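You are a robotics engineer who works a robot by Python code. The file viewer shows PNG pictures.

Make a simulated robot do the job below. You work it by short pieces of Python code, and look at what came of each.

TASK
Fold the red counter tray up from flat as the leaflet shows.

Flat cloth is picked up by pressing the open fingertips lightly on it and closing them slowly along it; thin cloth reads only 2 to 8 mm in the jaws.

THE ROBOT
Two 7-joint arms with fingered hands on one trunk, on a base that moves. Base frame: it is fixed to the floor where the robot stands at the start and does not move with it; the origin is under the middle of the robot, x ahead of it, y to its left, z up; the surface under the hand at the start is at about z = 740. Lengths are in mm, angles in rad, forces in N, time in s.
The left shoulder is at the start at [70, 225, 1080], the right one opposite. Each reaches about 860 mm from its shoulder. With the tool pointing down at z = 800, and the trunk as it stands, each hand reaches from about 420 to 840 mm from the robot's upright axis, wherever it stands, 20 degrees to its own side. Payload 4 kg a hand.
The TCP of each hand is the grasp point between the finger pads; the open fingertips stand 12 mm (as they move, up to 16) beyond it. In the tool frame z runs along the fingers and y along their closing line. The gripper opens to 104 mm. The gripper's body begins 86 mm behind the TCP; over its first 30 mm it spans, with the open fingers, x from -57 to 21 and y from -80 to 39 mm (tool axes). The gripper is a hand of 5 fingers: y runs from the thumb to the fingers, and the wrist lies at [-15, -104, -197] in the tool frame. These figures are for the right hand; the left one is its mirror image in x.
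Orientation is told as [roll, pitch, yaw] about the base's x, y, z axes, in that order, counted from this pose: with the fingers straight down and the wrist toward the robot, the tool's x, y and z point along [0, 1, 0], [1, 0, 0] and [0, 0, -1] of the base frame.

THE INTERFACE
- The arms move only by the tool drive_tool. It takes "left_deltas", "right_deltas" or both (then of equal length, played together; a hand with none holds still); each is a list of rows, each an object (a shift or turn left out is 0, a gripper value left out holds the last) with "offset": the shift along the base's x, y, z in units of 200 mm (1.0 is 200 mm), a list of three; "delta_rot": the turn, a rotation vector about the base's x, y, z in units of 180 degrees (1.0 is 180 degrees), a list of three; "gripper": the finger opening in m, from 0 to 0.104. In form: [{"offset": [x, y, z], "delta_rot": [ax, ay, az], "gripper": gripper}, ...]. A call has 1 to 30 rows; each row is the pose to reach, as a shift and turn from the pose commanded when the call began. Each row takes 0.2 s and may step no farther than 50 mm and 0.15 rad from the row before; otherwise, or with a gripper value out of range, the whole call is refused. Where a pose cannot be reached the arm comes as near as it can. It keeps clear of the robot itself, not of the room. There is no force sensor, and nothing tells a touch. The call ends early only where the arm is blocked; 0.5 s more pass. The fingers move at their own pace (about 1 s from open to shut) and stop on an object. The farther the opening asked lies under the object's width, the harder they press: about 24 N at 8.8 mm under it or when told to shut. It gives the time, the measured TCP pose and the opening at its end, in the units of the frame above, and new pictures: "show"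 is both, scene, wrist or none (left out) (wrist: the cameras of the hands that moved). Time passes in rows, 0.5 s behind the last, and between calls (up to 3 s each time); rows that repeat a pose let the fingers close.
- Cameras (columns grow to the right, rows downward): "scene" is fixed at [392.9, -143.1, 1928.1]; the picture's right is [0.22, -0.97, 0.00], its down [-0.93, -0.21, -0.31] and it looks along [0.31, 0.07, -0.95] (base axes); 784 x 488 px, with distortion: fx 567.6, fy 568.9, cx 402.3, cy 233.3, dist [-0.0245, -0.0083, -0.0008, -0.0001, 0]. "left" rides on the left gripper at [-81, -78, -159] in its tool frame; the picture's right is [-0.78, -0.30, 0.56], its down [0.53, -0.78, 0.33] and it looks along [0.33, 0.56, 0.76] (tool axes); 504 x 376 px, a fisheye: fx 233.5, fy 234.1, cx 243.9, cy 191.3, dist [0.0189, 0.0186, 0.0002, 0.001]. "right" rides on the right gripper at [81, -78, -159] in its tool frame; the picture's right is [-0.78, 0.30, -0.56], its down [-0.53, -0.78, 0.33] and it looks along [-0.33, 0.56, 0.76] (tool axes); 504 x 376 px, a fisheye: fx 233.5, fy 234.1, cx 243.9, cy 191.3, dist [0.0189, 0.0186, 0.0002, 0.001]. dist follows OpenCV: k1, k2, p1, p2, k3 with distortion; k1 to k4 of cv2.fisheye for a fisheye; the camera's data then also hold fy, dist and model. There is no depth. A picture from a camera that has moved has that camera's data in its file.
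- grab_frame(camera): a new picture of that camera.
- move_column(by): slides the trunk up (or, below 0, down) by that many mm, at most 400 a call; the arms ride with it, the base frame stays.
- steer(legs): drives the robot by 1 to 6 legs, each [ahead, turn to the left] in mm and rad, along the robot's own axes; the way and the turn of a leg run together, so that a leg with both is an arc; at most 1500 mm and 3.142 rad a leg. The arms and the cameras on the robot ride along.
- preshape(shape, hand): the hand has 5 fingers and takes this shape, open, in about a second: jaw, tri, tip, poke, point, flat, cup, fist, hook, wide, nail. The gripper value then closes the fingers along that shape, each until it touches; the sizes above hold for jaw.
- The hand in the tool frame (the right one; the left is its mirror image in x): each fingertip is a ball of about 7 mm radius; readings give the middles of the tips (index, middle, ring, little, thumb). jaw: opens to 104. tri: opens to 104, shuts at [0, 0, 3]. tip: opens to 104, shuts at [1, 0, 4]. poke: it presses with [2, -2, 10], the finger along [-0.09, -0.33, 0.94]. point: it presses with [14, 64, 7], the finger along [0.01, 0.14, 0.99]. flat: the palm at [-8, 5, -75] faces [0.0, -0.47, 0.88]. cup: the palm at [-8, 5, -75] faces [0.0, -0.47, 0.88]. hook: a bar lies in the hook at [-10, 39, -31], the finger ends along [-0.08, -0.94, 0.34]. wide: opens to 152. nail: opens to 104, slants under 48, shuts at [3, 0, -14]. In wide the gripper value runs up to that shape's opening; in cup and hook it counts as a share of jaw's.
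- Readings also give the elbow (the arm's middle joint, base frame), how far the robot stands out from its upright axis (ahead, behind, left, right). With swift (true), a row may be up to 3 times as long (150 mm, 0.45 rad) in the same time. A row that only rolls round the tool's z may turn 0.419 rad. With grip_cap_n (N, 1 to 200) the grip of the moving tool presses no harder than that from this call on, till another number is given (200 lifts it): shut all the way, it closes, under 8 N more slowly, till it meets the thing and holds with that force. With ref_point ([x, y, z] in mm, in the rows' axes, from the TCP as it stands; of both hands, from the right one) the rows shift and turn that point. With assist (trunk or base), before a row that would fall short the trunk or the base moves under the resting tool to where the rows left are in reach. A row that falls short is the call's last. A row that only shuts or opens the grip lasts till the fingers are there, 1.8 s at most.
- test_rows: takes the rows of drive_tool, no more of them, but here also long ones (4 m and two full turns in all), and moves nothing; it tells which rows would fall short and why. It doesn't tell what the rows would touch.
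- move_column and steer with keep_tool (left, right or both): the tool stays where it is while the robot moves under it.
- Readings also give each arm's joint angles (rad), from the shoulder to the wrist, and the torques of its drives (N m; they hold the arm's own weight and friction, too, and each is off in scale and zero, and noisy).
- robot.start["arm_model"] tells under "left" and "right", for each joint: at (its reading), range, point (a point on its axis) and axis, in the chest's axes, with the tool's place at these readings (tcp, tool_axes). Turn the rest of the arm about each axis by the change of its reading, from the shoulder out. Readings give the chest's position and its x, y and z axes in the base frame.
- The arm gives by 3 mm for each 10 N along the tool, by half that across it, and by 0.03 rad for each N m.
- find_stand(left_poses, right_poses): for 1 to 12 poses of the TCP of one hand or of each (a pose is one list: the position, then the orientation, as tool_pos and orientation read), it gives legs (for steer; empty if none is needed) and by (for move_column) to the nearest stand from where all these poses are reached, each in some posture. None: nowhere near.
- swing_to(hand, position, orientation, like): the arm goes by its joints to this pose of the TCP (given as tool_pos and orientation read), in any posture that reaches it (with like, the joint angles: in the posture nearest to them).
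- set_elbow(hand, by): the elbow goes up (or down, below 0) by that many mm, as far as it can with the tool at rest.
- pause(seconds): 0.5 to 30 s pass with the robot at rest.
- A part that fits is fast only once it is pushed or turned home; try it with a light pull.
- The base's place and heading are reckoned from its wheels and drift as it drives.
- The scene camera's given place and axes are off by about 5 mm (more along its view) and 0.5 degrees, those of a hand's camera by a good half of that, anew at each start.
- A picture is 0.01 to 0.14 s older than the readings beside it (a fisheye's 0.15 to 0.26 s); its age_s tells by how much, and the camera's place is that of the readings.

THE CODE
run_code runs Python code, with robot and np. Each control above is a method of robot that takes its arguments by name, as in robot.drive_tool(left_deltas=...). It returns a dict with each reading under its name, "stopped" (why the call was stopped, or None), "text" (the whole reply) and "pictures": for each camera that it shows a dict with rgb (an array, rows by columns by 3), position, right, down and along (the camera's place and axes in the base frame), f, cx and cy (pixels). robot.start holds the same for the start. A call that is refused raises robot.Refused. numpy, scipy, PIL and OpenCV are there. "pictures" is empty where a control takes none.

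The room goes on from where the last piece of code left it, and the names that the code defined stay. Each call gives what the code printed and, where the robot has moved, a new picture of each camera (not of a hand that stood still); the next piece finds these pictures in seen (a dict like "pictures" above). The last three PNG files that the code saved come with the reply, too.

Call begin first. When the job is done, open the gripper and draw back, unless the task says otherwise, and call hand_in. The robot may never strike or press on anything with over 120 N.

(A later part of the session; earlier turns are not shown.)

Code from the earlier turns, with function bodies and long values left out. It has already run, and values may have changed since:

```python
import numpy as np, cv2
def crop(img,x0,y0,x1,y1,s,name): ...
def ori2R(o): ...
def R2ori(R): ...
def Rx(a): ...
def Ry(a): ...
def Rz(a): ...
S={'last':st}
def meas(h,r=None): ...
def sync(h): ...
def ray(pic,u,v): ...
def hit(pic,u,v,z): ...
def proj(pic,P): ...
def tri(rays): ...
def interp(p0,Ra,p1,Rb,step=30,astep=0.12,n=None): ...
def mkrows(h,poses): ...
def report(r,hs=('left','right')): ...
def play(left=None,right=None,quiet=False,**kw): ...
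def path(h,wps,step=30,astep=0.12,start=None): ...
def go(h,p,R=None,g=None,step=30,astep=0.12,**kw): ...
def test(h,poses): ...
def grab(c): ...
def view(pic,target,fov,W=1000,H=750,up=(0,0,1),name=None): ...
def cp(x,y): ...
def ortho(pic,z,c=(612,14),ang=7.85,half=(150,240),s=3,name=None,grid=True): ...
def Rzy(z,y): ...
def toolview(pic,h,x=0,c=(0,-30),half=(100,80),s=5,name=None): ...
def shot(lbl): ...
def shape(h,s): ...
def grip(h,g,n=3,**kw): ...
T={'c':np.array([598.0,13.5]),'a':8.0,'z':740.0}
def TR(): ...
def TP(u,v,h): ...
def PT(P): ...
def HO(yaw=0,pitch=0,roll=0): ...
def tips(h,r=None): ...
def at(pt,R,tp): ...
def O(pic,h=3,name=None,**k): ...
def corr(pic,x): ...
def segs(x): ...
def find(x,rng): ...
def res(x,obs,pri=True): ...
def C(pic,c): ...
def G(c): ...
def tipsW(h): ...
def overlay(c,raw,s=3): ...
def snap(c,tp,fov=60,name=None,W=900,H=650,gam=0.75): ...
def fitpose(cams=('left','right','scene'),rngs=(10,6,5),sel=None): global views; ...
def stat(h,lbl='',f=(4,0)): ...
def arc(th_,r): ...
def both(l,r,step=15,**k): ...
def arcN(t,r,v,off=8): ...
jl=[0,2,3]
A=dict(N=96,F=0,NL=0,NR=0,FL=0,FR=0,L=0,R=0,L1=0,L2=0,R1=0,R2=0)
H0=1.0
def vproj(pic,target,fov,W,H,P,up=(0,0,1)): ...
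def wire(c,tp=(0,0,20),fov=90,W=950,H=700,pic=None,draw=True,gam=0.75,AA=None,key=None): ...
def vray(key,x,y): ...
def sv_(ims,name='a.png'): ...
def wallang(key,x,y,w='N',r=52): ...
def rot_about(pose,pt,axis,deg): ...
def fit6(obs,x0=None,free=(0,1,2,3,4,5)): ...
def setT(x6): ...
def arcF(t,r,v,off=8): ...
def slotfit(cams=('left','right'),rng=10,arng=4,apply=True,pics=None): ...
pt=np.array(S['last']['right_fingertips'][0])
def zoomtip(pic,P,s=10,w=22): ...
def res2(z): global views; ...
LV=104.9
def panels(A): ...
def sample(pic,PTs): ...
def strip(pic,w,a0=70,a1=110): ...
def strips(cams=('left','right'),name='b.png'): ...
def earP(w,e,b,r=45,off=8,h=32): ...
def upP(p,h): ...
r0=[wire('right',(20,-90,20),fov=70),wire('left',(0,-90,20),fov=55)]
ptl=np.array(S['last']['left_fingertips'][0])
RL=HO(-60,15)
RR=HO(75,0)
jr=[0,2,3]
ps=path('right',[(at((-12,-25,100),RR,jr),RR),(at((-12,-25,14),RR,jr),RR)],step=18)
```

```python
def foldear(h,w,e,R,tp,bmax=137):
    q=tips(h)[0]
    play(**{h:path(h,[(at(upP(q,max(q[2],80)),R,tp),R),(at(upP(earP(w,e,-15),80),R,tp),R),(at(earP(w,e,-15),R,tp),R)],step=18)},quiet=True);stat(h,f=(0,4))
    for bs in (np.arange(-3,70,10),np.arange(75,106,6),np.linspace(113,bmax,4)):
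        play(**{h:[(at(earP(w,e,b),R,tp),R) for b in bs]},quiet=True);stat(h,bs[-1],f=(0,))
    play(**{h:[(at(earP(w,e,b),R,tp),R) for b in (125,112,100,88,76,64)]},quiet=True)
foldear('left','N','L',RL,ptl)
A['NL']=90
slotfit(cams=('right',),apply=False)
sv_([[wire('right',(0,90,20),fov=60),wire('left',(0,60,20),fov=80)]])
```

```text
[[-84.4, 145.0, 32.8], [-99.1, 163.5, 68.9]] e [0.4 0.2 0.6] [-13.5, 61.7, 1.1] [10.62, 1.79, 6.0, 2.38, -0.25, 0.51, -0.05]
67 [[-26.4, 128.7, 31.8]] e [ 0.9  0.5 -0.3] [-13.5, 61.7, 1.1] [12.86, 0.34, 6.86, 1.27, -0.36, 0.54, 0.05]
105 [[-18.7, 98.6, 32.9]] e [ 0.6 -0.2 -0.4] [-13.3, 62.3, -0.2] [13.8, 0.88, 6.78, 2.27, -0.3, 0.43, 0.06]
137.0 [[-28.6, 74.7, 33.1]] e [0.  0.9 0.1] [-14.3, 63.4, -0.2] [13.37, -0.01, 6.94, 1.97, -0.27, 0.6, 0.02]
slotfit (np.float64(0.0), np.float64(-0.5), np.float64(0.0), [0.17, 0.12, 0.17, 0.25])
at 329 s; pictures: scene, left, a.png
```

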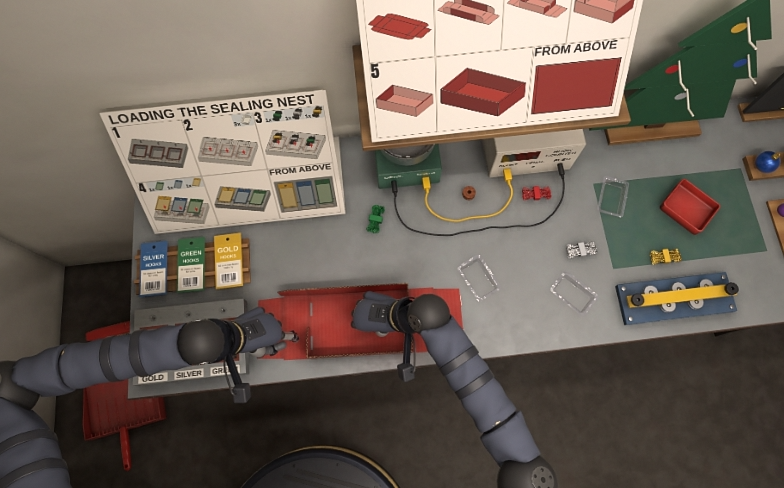

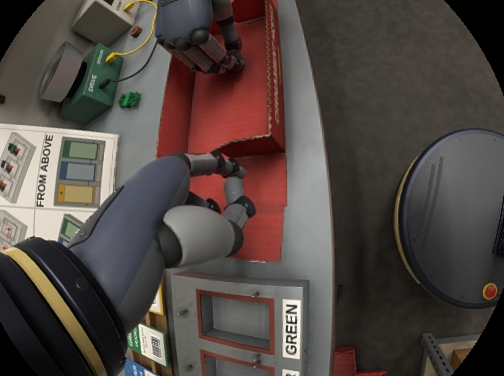

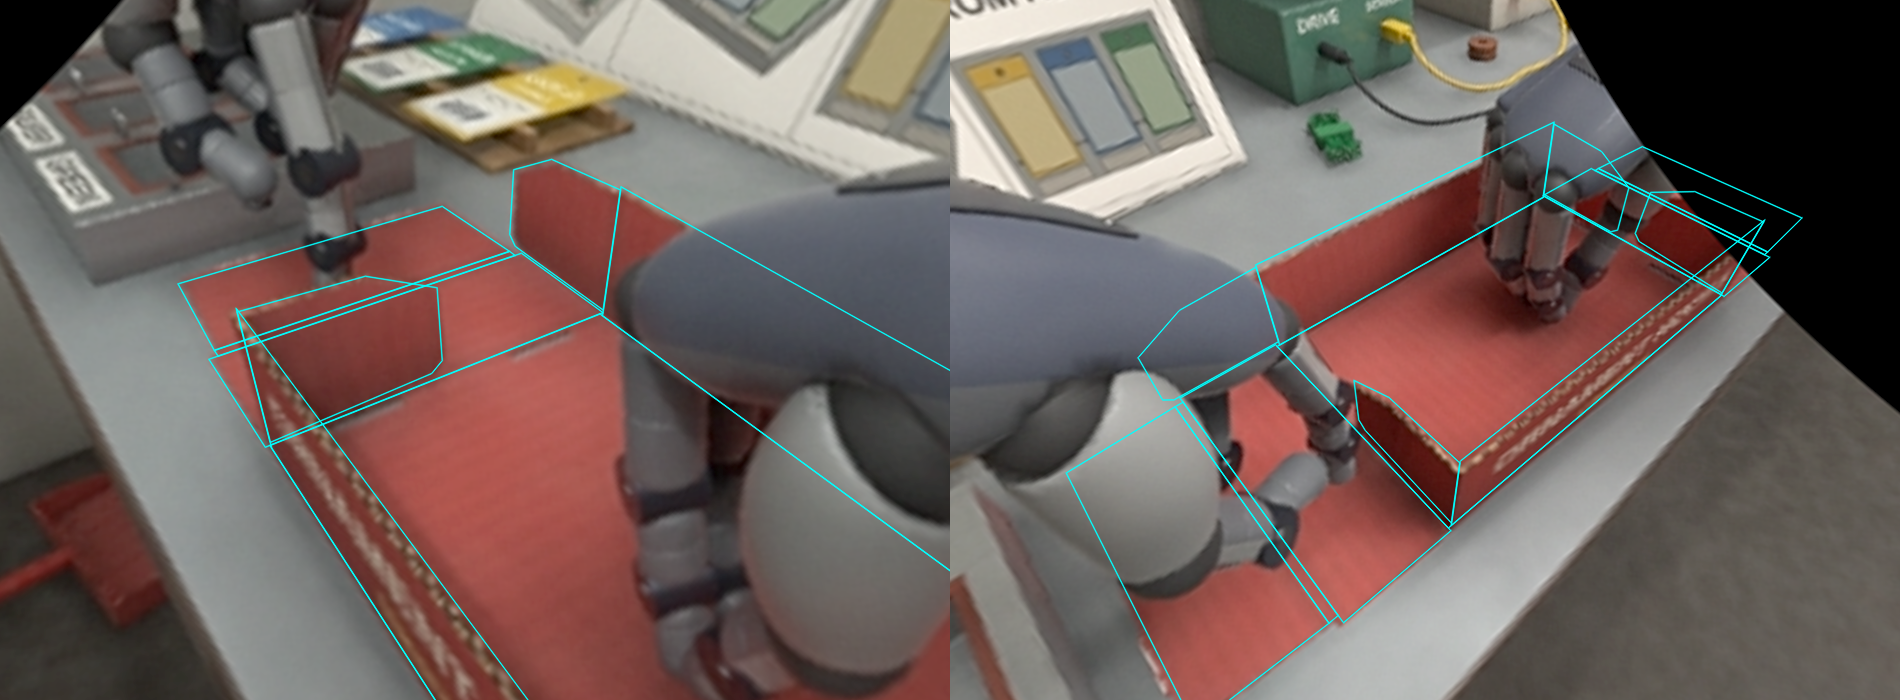

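```python
foldear('left','F','L',RL,ptl)
play(left=path('left',[(at((20,140,90),RL,ptl),RL)],step=18),quiet=True)
A['FL']=90
slotfit(cams=('right',),apply=False)
sv_([[wire('right',(0,40,20),fov=80),wire('left',(0,60,20),fov=80)]])
strips()
```

```text
[[85.3, 144.1, 32.0], [71.2, 163.1, 67.5]] e [ 0.9 -0.2 -0.8] [-14.1, 61.7, 0.4] [14.79, 1.78, 6.82, 2.45, -0.15, 0.46, 0.1]
67 [[25.6, 127.2, 32.7]] e [-1.1 -0.7  0.1] [-14.1, 61.7, 0.4] [14.59, 0.75, 6.7, 2.06, -0.05, 0.5, 0.0]
105 [[19.9, 95.6, 30.0]] e [-0.4 -1.2 -2.3] [-14.4, 64.1, 0.1] [13.88, 0.38, 6.89, 1.81, -0.4, 0.59, 0.0]
137.0 [[28.4, 73.1, 32.6]] e [-0.4 -1.4  0.1] [-14.3, 62.7, 0.3] [14.6, 0.7, 6.92, 2.55, -0.36, 0.62, 0.13]
slotfit (np.float64(0.0), np.float64(-0.5), np.float64(0.0), [0.19, 0.08, 0.17, 0.25])
at 340 s; pictures: scene, left, a.png, b.png
```

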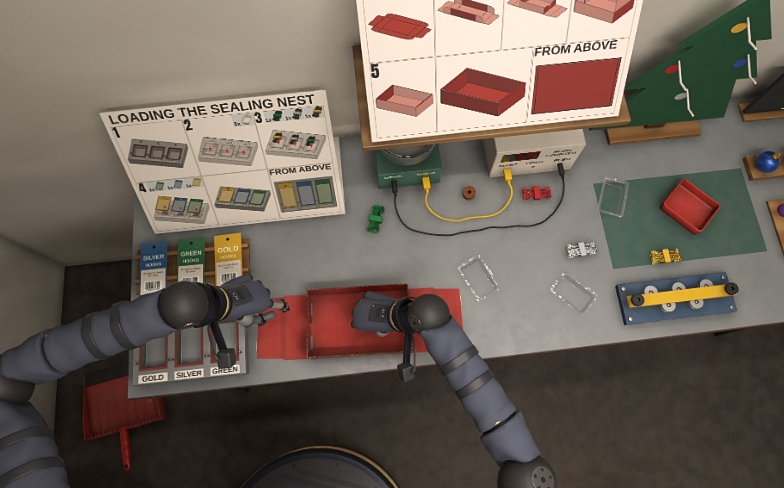

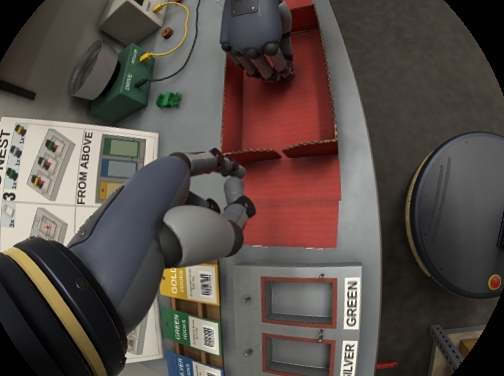

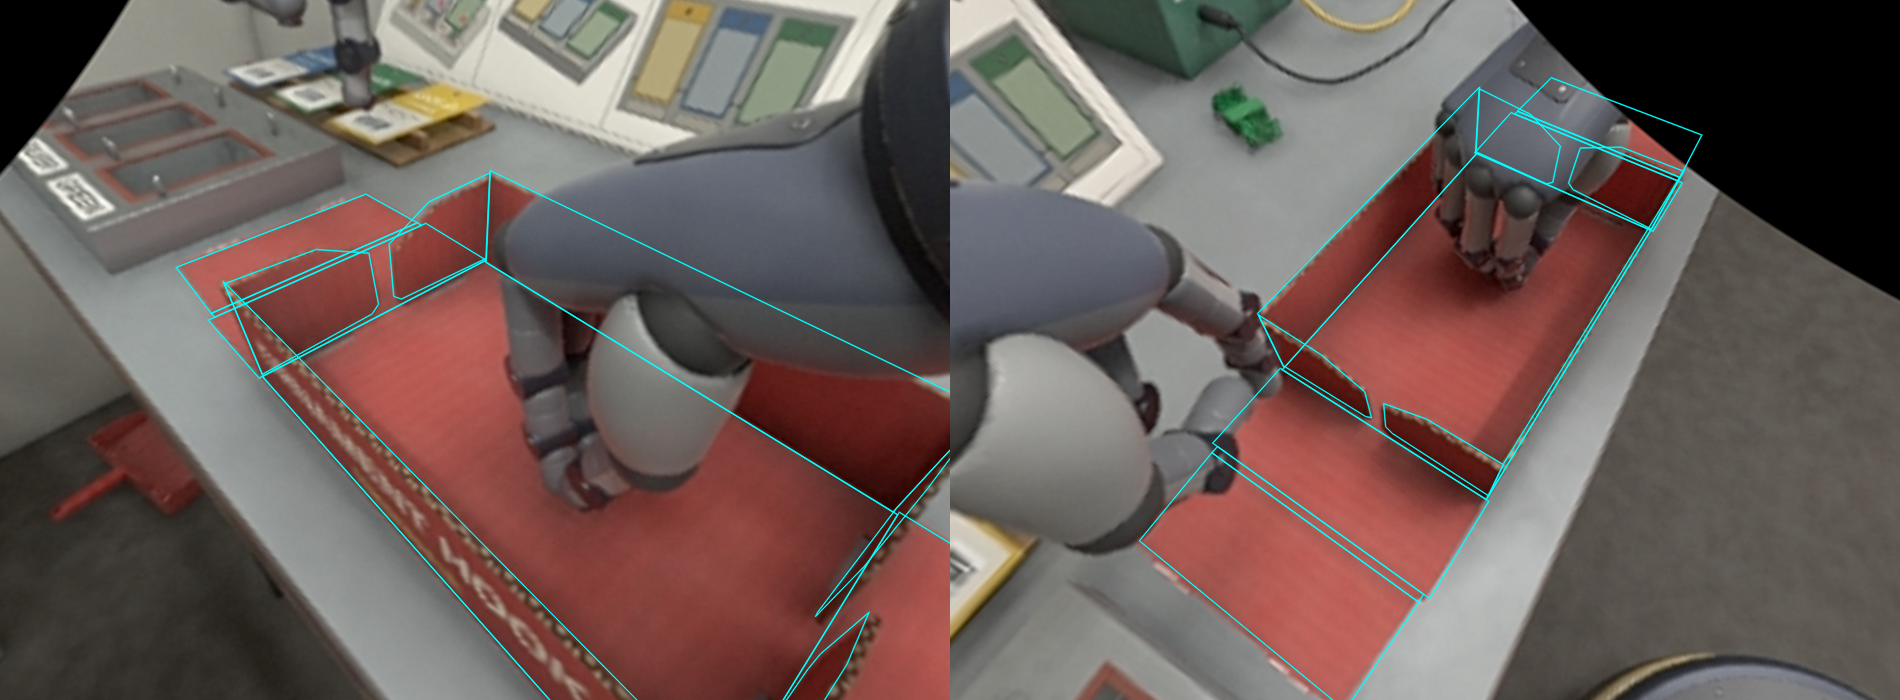

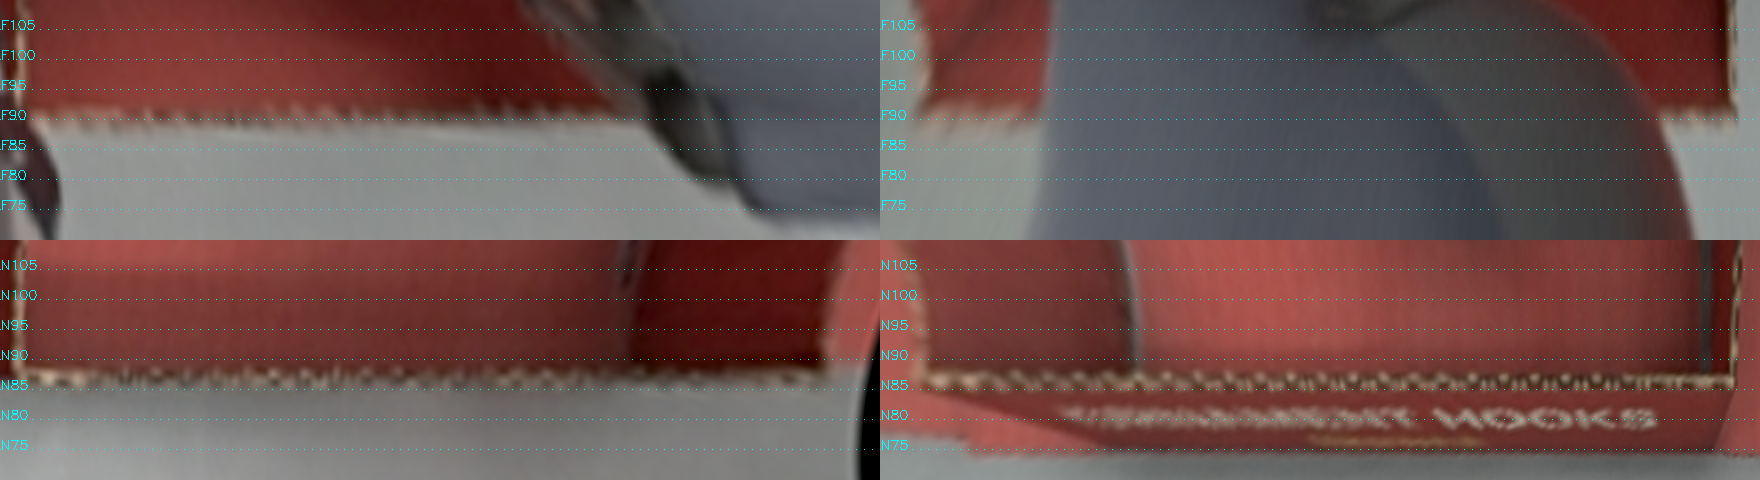

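```python
A.update(N=87,F=90,NL=91,FL=89)
play(right=path('right',[(at((-12,-25,30),RR,jr),RR),(at((-12,-30,110),RR,jr),RR),(TP(-10,-140,130),HO(70,10))],step=15),quiet=True)
shape('right','point');S['last']=robot.pause(seconds=0.7);pt=np.array(S['last']['right_fingertips'][0]);print(pt)
slotfit()
a=O(G('left'),h=0,half=(150,320),s=2.5);b=O(G('right'),h=0,half=(150,320),s=2.5)
sv_([[a],[b]])
```

```text
[12.9 63.4  0.1]
slotfit (np.float64(-1.0), np.float64(-2.0), np.float64(-0.75), [0.0, 0.0, 0.0, 0.0, 0.19, 0.0, 0.13, 0.0])
{'c': array([550.95765991, -15.94721981]), 'a': np.float64(16.213766996347683), 'z': 740.0}
at 345 s; pictures: scene, right, a.png
```

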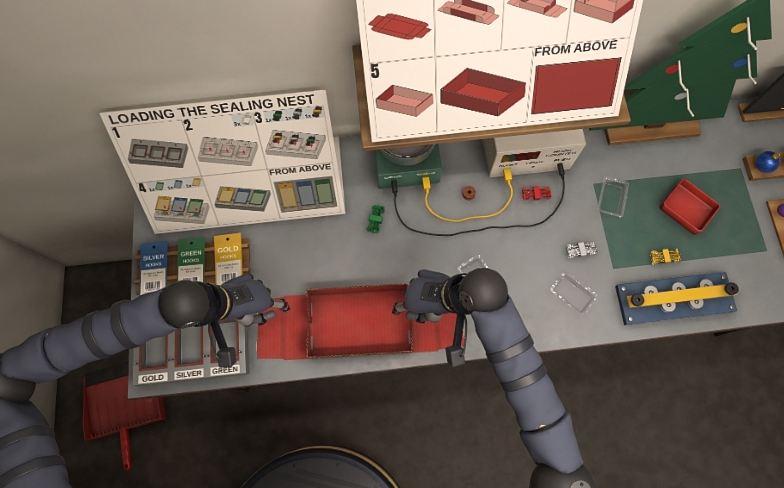

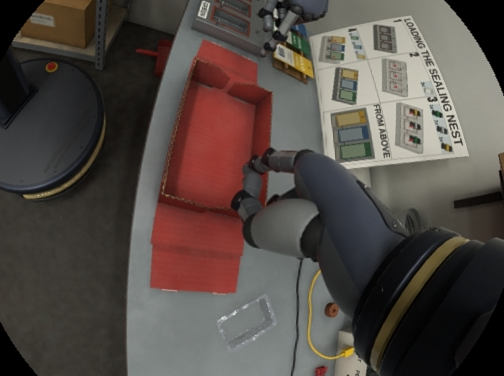

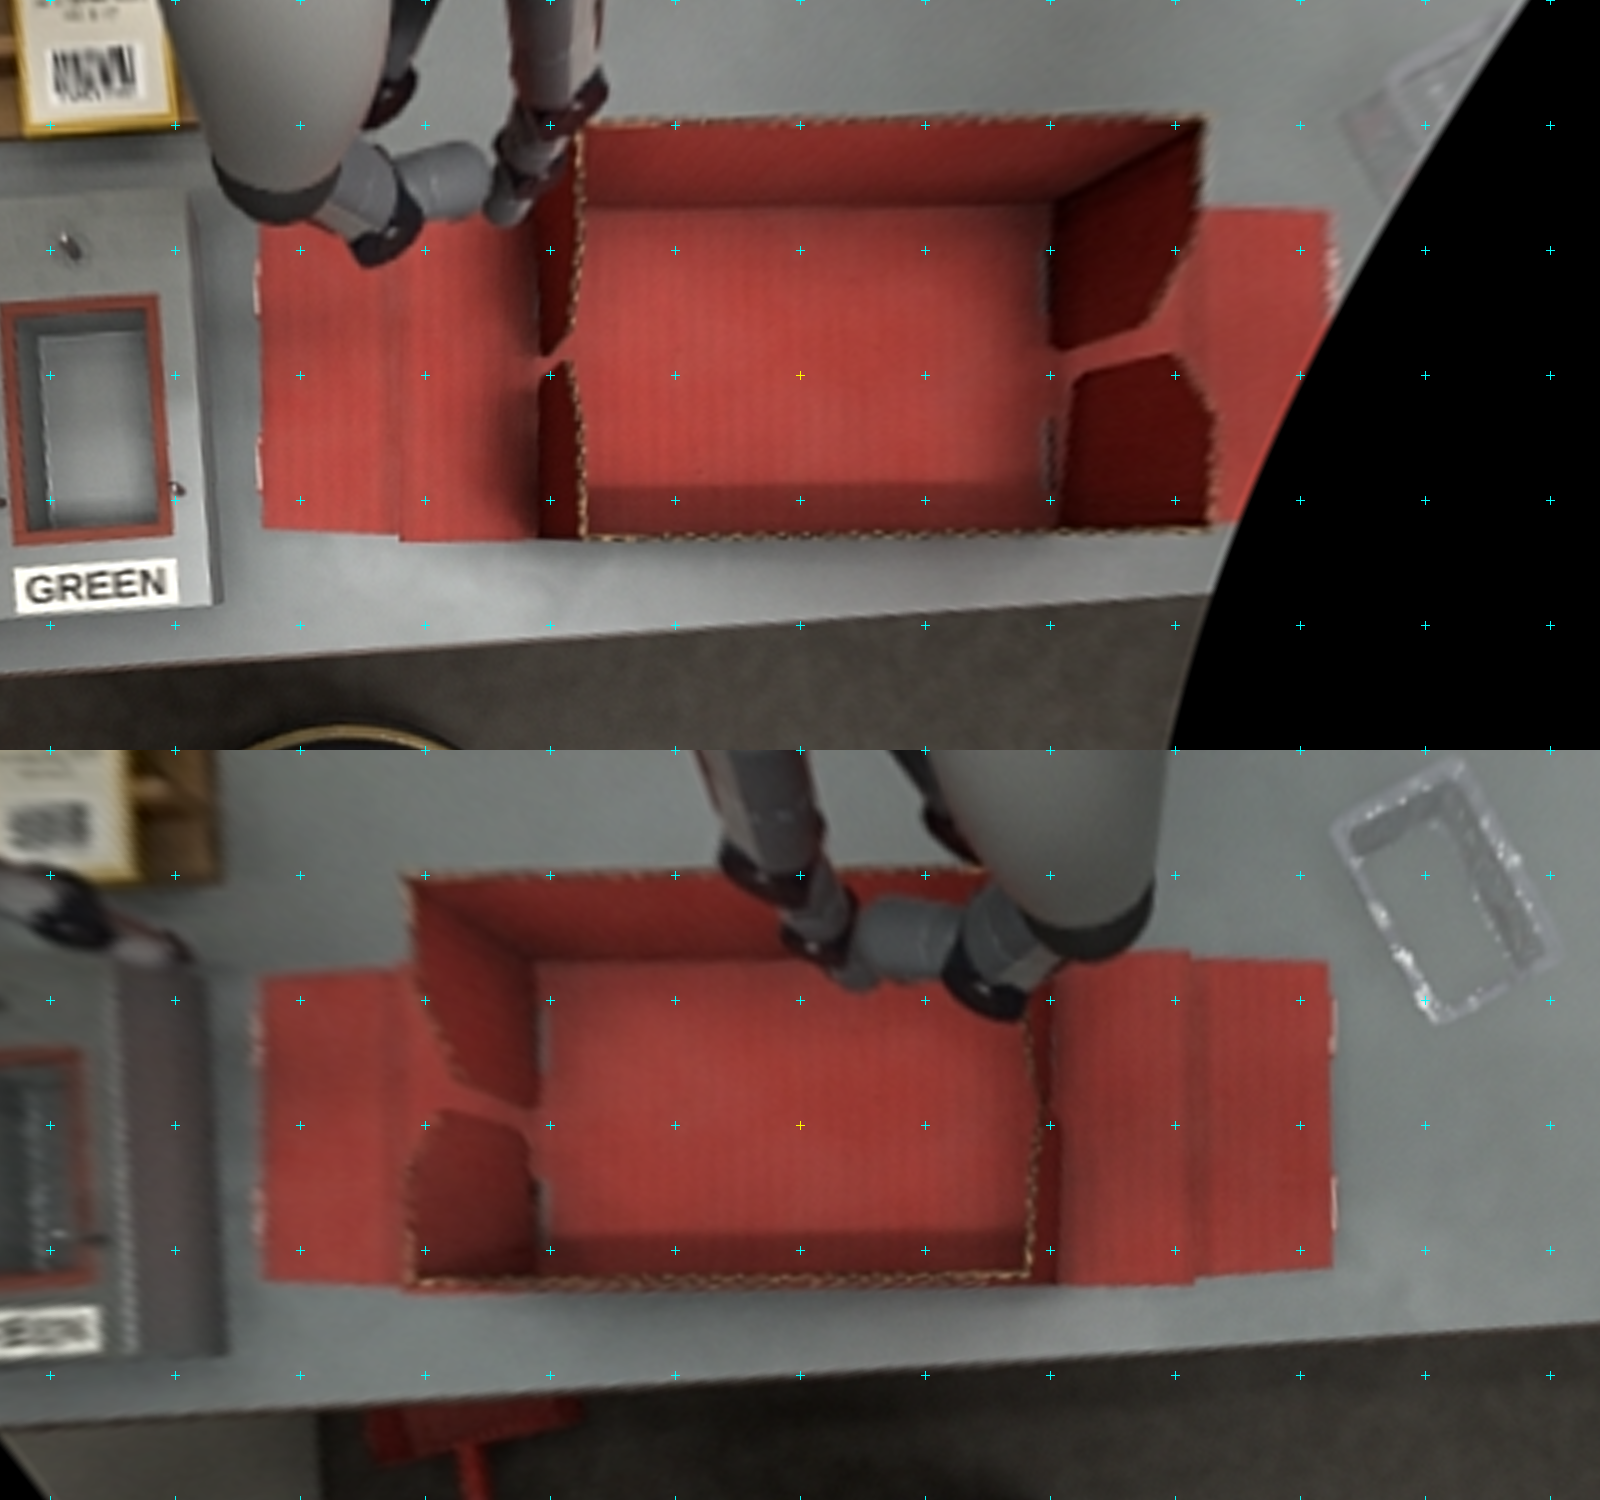

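```python
EF={'c':TP(-98.8,0,0)[:2],'a':T['a']+3.6};print(EF)
def EP(u,v): return EF['c']+(Rz(EF['a'])@[u,v,0])[:2]
def PE(P): return (Rz(EF['a']).T@np.r_[np.array(P[:2])-EF['c'],0])[:2]
setT([1.2,1.5,0,0,0,0.6]);print(PE(T['c']))
RL=HO(-80,15);RR=HO(70,15)
pl_=(-57.5,55,34);pr_=(-57.5,-94.5,34)
both([(at((-35,55,90),RL,ptl),RL),(at((-35,55,34),RL,ptl),RL),(at((-52,55,34),RL,ptl),RL)],[(at((-35,-75,90),RR,pt),RR),(at((-35,-75,34),RR,pt),RR),(at((-52,-89,34),RR,pt),RR)],step=15)
def slide(c1,a1,pl_,pr_,n=16):
    c0,a0=T['c'].copy(),T['a'];L=[];Rr=[]
    for t in np.linspace(0,1,n+1):
        T['c']=c0+(np.array(c1)-c0)*t;T['a']=a0+(a1-a0)*t
        L.append((at(pl_,RL,ptl),RL));Rr.append((at(pr_,RR,pt),RR))
    return L,Rr
L,Rr=slide(EP(37,-28),EF['a'],pl_,pr_)
play(left=L,right=Rr)
both([(at((-40,55,36),RL,ptl),RL),(at((-30,70,90),RL,ptl),RL)],[(at((-40,-80,36),RR,pt),RR),(at((-30,-80,90),RR,pt),RR)],step=12,quiet=True)
a=O(G('left'),h=0,half=(150,320),s=2.5);b=O(G('right'),h=0,half=(150,320),s=2.5)
sv_([[a],[b]])
```

```text
{'c': array([456.08726964, -43.53433728]), 'a': np.float64(19.813766996347685)}
{'c': array([551.6910991 , -14.17181367]), 'a': np.float64(16.813766996347685), 'z': 740.0}
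[99.89685862 -4.78201186]
left pos [470.4  82.7 791.9] err [-0.9  0.2  0.9] aerr [ 0.2 -0.  -0.3] open 96.1 q [1.257, 0.668, -1.403, 1.887, 1.293, -1.237, 0.091] elb [332.0, 413.9, 1000.1]
right pos [ 537.3 -176.2  792. ] err [0.2 0.  1.5] aerr [-0.1  0.2  0.2] open 0.3 q [1.201, 0.719, -1.239, 1.545, 1.555, -1.363, -0.766] elb [316.8, -425.3, 993.3]
left pos [413.7  34.1 790.2] err [ 0.8  0.2 -0.8] aerr [ 0.3  0.  -0.3] open 96.1 q [1.25, 0.579, -1.45, 2.04, 1.178, -1.279, 0.342] elb [342.3, 388.1, 993.3]
right pos [ 488.6 -226.6  792.3] err [0.8 1.  1.8] aerr [-0.1  0.1  0.1] open 0.3 q [1.133, 0.935, -1.203, 1.759, 1.587, -1.346, -0.771] elb [265.3, -477.8, 998.2]
at 355 s; pictures: scene, right, left, a.png
```

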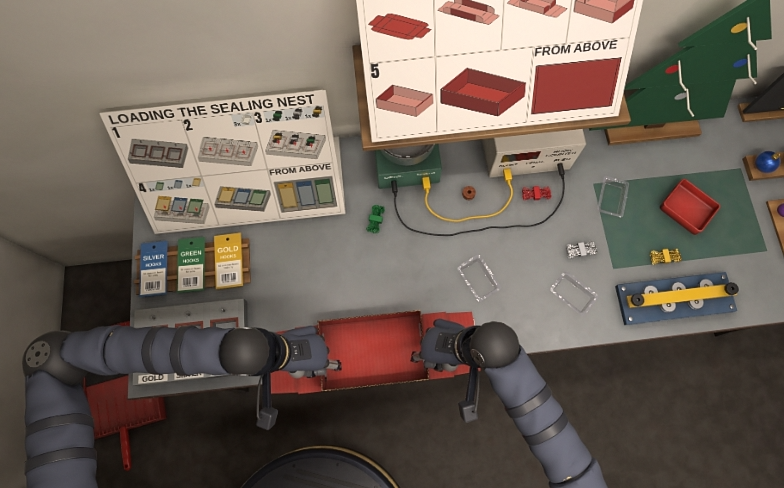

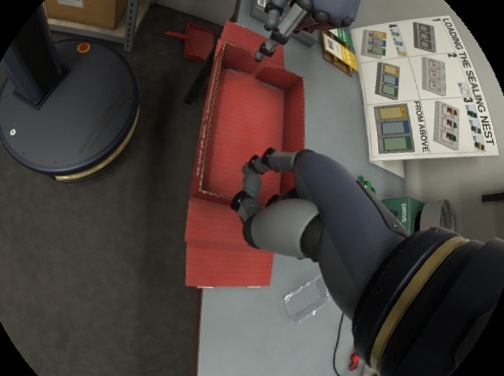

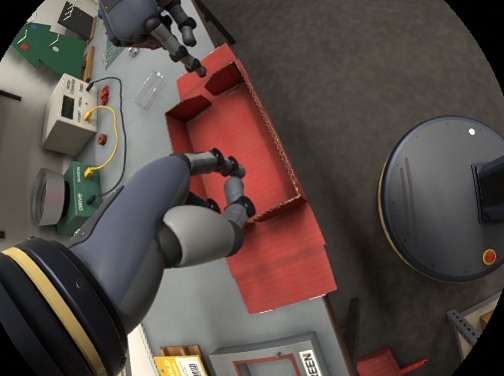

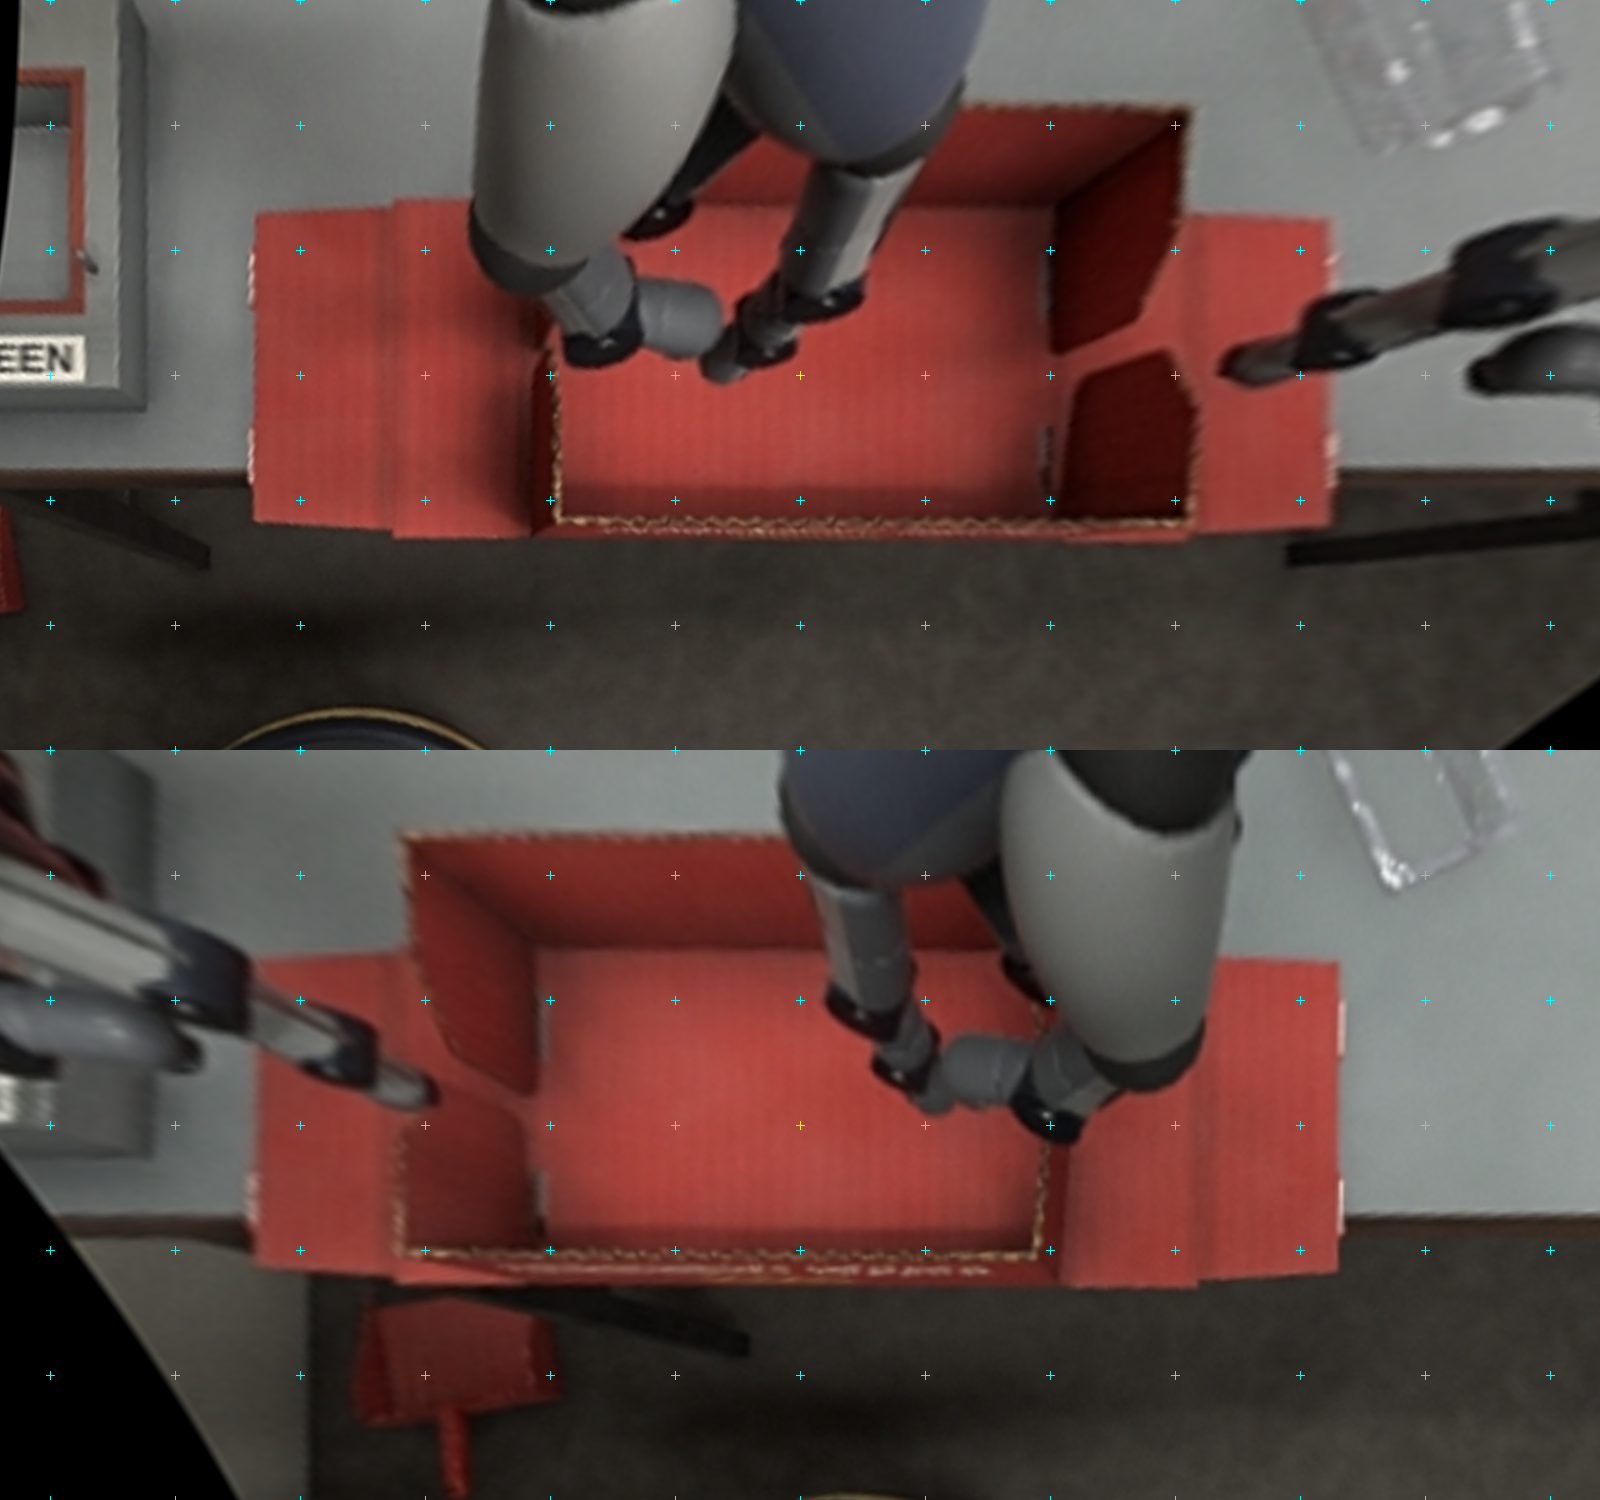

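```python
setT([2,1,0,0,0,0])
both([(TP(-8,110,130),HO(-80,0))],[(TP(-60,-230,130),HO(70,-10))],step=20,quiet=True)
shape('left','jaw');grip('left',2,8)
shape('right','nail');grip('right',45,5)
RL=HO(-85,0);RR=HO(70,-30);th=[1.3,-30.2,-15.0]
play(left=path('left',[(at((-10,35,100),RL,jl),RL),(at((-10,35,14),RL,jl),RL)],step=18),quiet=True)
go('left',at((-10,35,3),RL,jl),RL,step=3,quiet=True);stat('left',f=(0,1,2,3,4))
def arcE(e,t,r,u,off=8):
    sv=1 if e=='L' else -1;a=np.radians(t);return (u,sv*(LV+r*np.cos(a)+off*np.sin(a)),H0+r*np.sin(a)-off*np.cos(a))
ps=path('right',[(at((-62,-232,60),RR,th),RR),(at((-62,-232,-11),RR,th),RR)],step=18)
test('right',ps+[(at(arcE('R',t,96,-40),RR,th),RR) for t in (0,30,60,100)])
play(right=ps[:-3]);stat('right')
```

```text
{'c': array([501.93047188, -55.71632433]), 'a': np.float64(19.813766996347685), 'z': 740.0}
 [[-18.4, 34.8, 9.9], [1.8, 34.9, 9.3], [17.5, 33.7, 12.1], [35.3, -1.6, 25.6], [-8.4, 33.2, 13.8]] e [ 0.1 -1.8  7.3] [-8.3, -0.3, 3.4] [11.08, 0.95, 3.49, 0.33, -0.56, -0.53, -0.2]
every row is in reach
right fingertips at the last pose, as now bent (base frame): [[498.0, -108.0, 867.0], [508.0, -153.0, 879.0], [524.0, -160.0, 884.0], [535.0, -164.0, 890.0], [497.0, -159.0, 837.0]]
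right pos [ 523.4 -262.2  787.3] err [-0.2 -0.9  2.9] aerr [-0.1 -0.1 -0.1] open 43.0 q [0.833, 0.934, -0.915, 1.213, 2.358, -1.372, -1.62] elb [231.3, -481.9, 948.1]
 [[-62.6, -231.6, 44.2], [-45.6, -183.7, 73.9]] e [-0.5 -0.7  2.9] [1.7, -29.8, -13.6] [15.9, 7.48, 3.22, 2.65, 1.0, -0.02, -0.16]
at 371 s; pictures: scene, right, left
```

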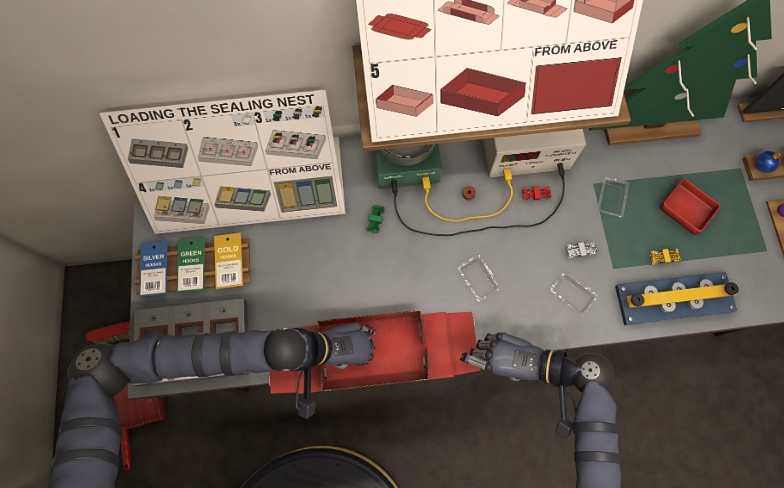

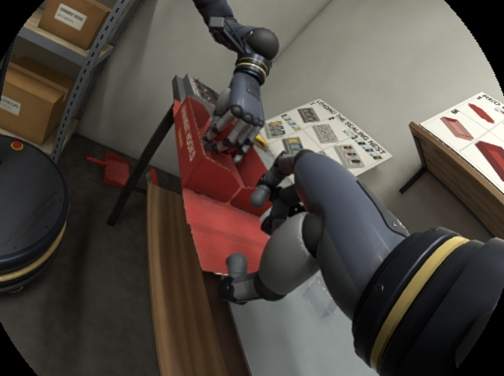

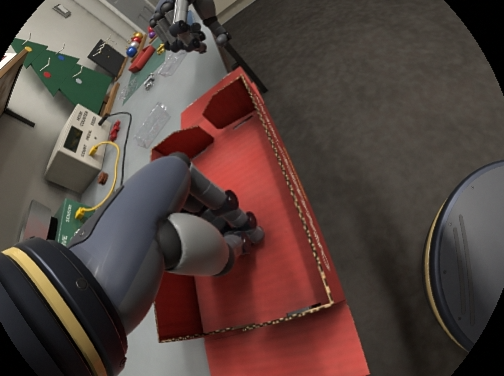

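```python
grip('right',45,2)
play(right=path('right',[(at((-62,-232,-11),RR,th),RR)],step=14),quiet=True);stat('right')
play(right=path('right',[(at((-51,-201,-11),RR,th),RR)],step=6),quiet=True);stat('right')
r0=[wire('right',(-40,-170,0),fov=80),wire('left',(0,-150,20),fov=60)]
play(right=[(at(arcE('R',t,96,u),RR,th),RR) for t,u in ((0,-51),(5,-51),(10,-51),(16,-49),(22,-46),(29,-43),(36,-40),(45,-38))],quiet=True);stat('right')
A.update(R=38,R1=7,R2=7)
sv_([r0,[wire('right',(0,-130,30),fov=80),wire('left',(0,-130,40),fov=60)]])
```

```text
[[-62.6, -231.0, -7.9], [-45.8, -183.2, 21.8]] e [-0.6 -0.1  4.1] [1.7, -29.8, -13.6] [16.18, 8.61, 2.54, 3.08, 1.06, -0.07, -0.13]
 [[-51.4, -200.6, -10.4], [-34.3, -152.9, 19.3]] e [-0.3 -0.8  1.6] [1.7, -29.8, -13.6] [15.84, 7.32, 3.36, 2.62, 1.04, 0.01, -0.25]
 [[-37.6, -180.2, 63.4], [-20.4, -130.5, 92.8]] e [ 0.6 -1.   0.9] [1.1, -31.2, -14.8] [15.68, 7.41, 3.69, 3.45, 1.31, 0.28, -0.22]
at 377 s; pictures: scene, right, a.png
```

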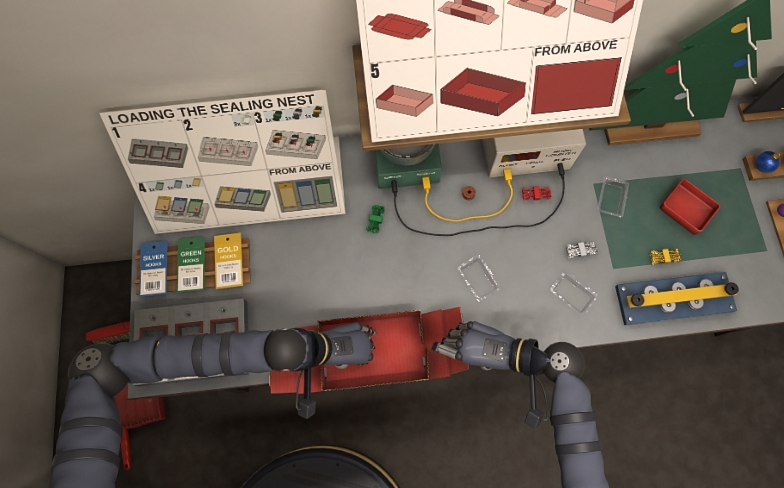

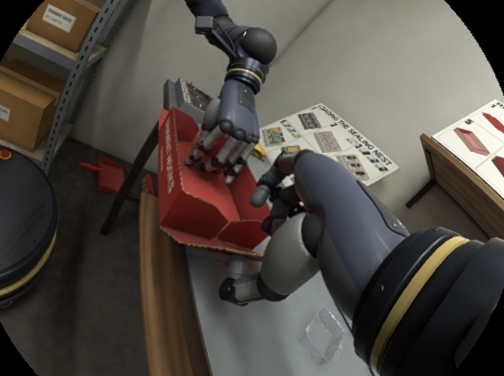

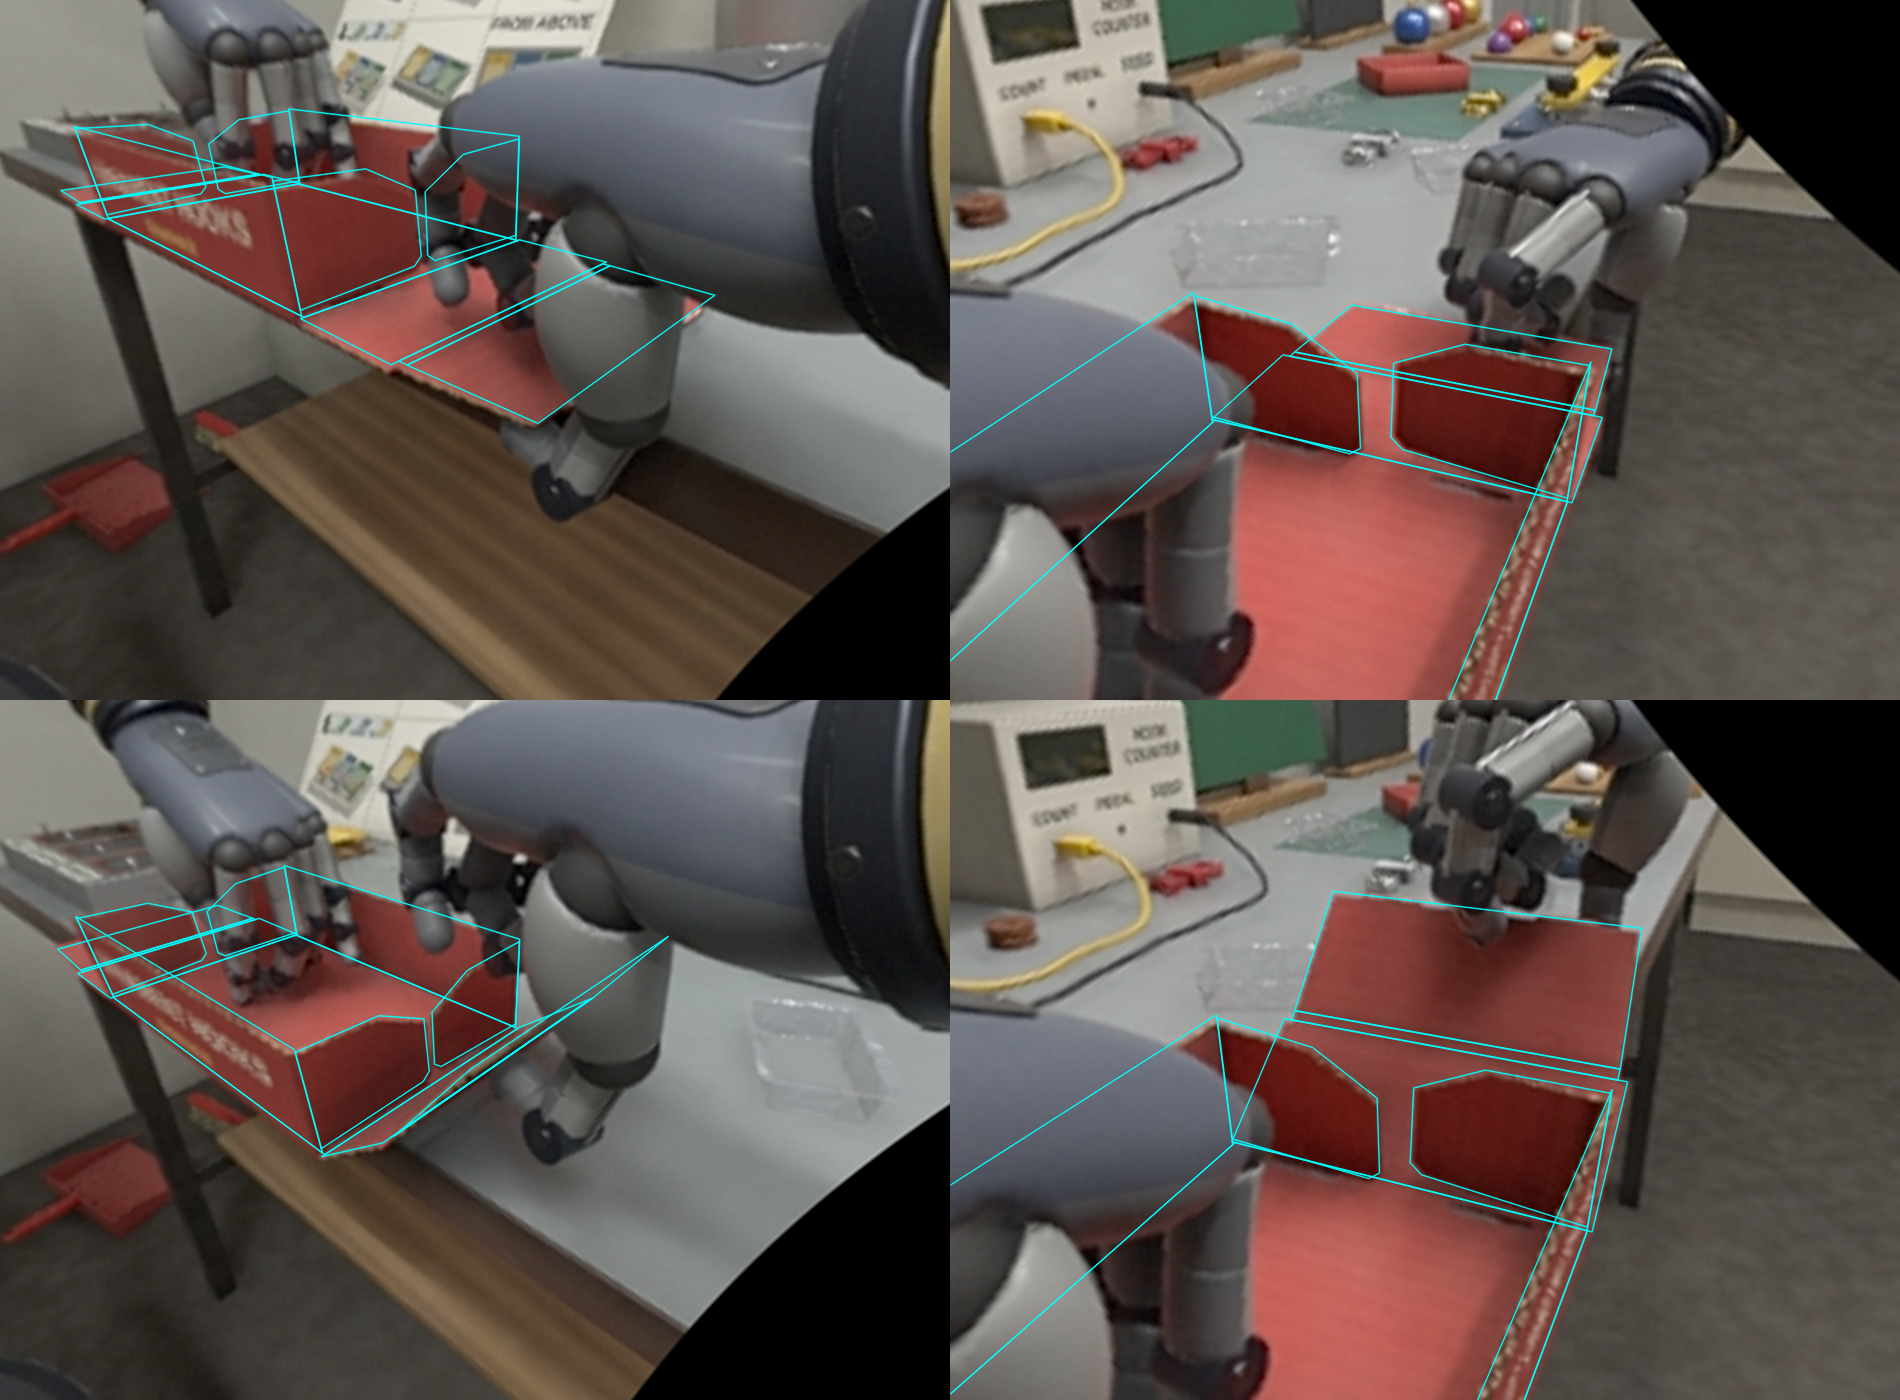

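```python
play(right=[(at(arcE('R',t,96,-32),RR,th),RR) for t in (52,59,66,73,80)],quiet=True);stat('right')
A.update(R=71,R1=9,R2=9)
r0=[wire('right',(0,-110,45),fov=80),wire('left',(0,-110,45),fov=60)]
play(right=[(at(arcE('R',t,96,-32),RR,th),RR) for t in (86,91,96,100)],quiet=True);stat('right')
A.update(R=90,R1=10,R2=10)
sv_([r0,[wire('right',(0,-110,45),fov=80),wire('left',(0,-110,45),fov=60)]])
```

```text
[[-32.5, -129.3, 95.1], [-15.6, -80.2, 123.6]] e [-0.4  0.3  0.7] [1.3, -30.2, -15.2] [15.56, 6.06, 3.78, 2.77, 1.17, 0.41, -0.21]
 [[-31.6, -96.1, 97.4], [-14.9, -46.6, 126.8]] e [0.3 0.5 1.2] [1.0, -30.9, -14.5] [16.44, 4.59, 3.56, 2.8, 0.99, 0.77, -0.13]
at 380 s; pictures: scene, right, a.png
```

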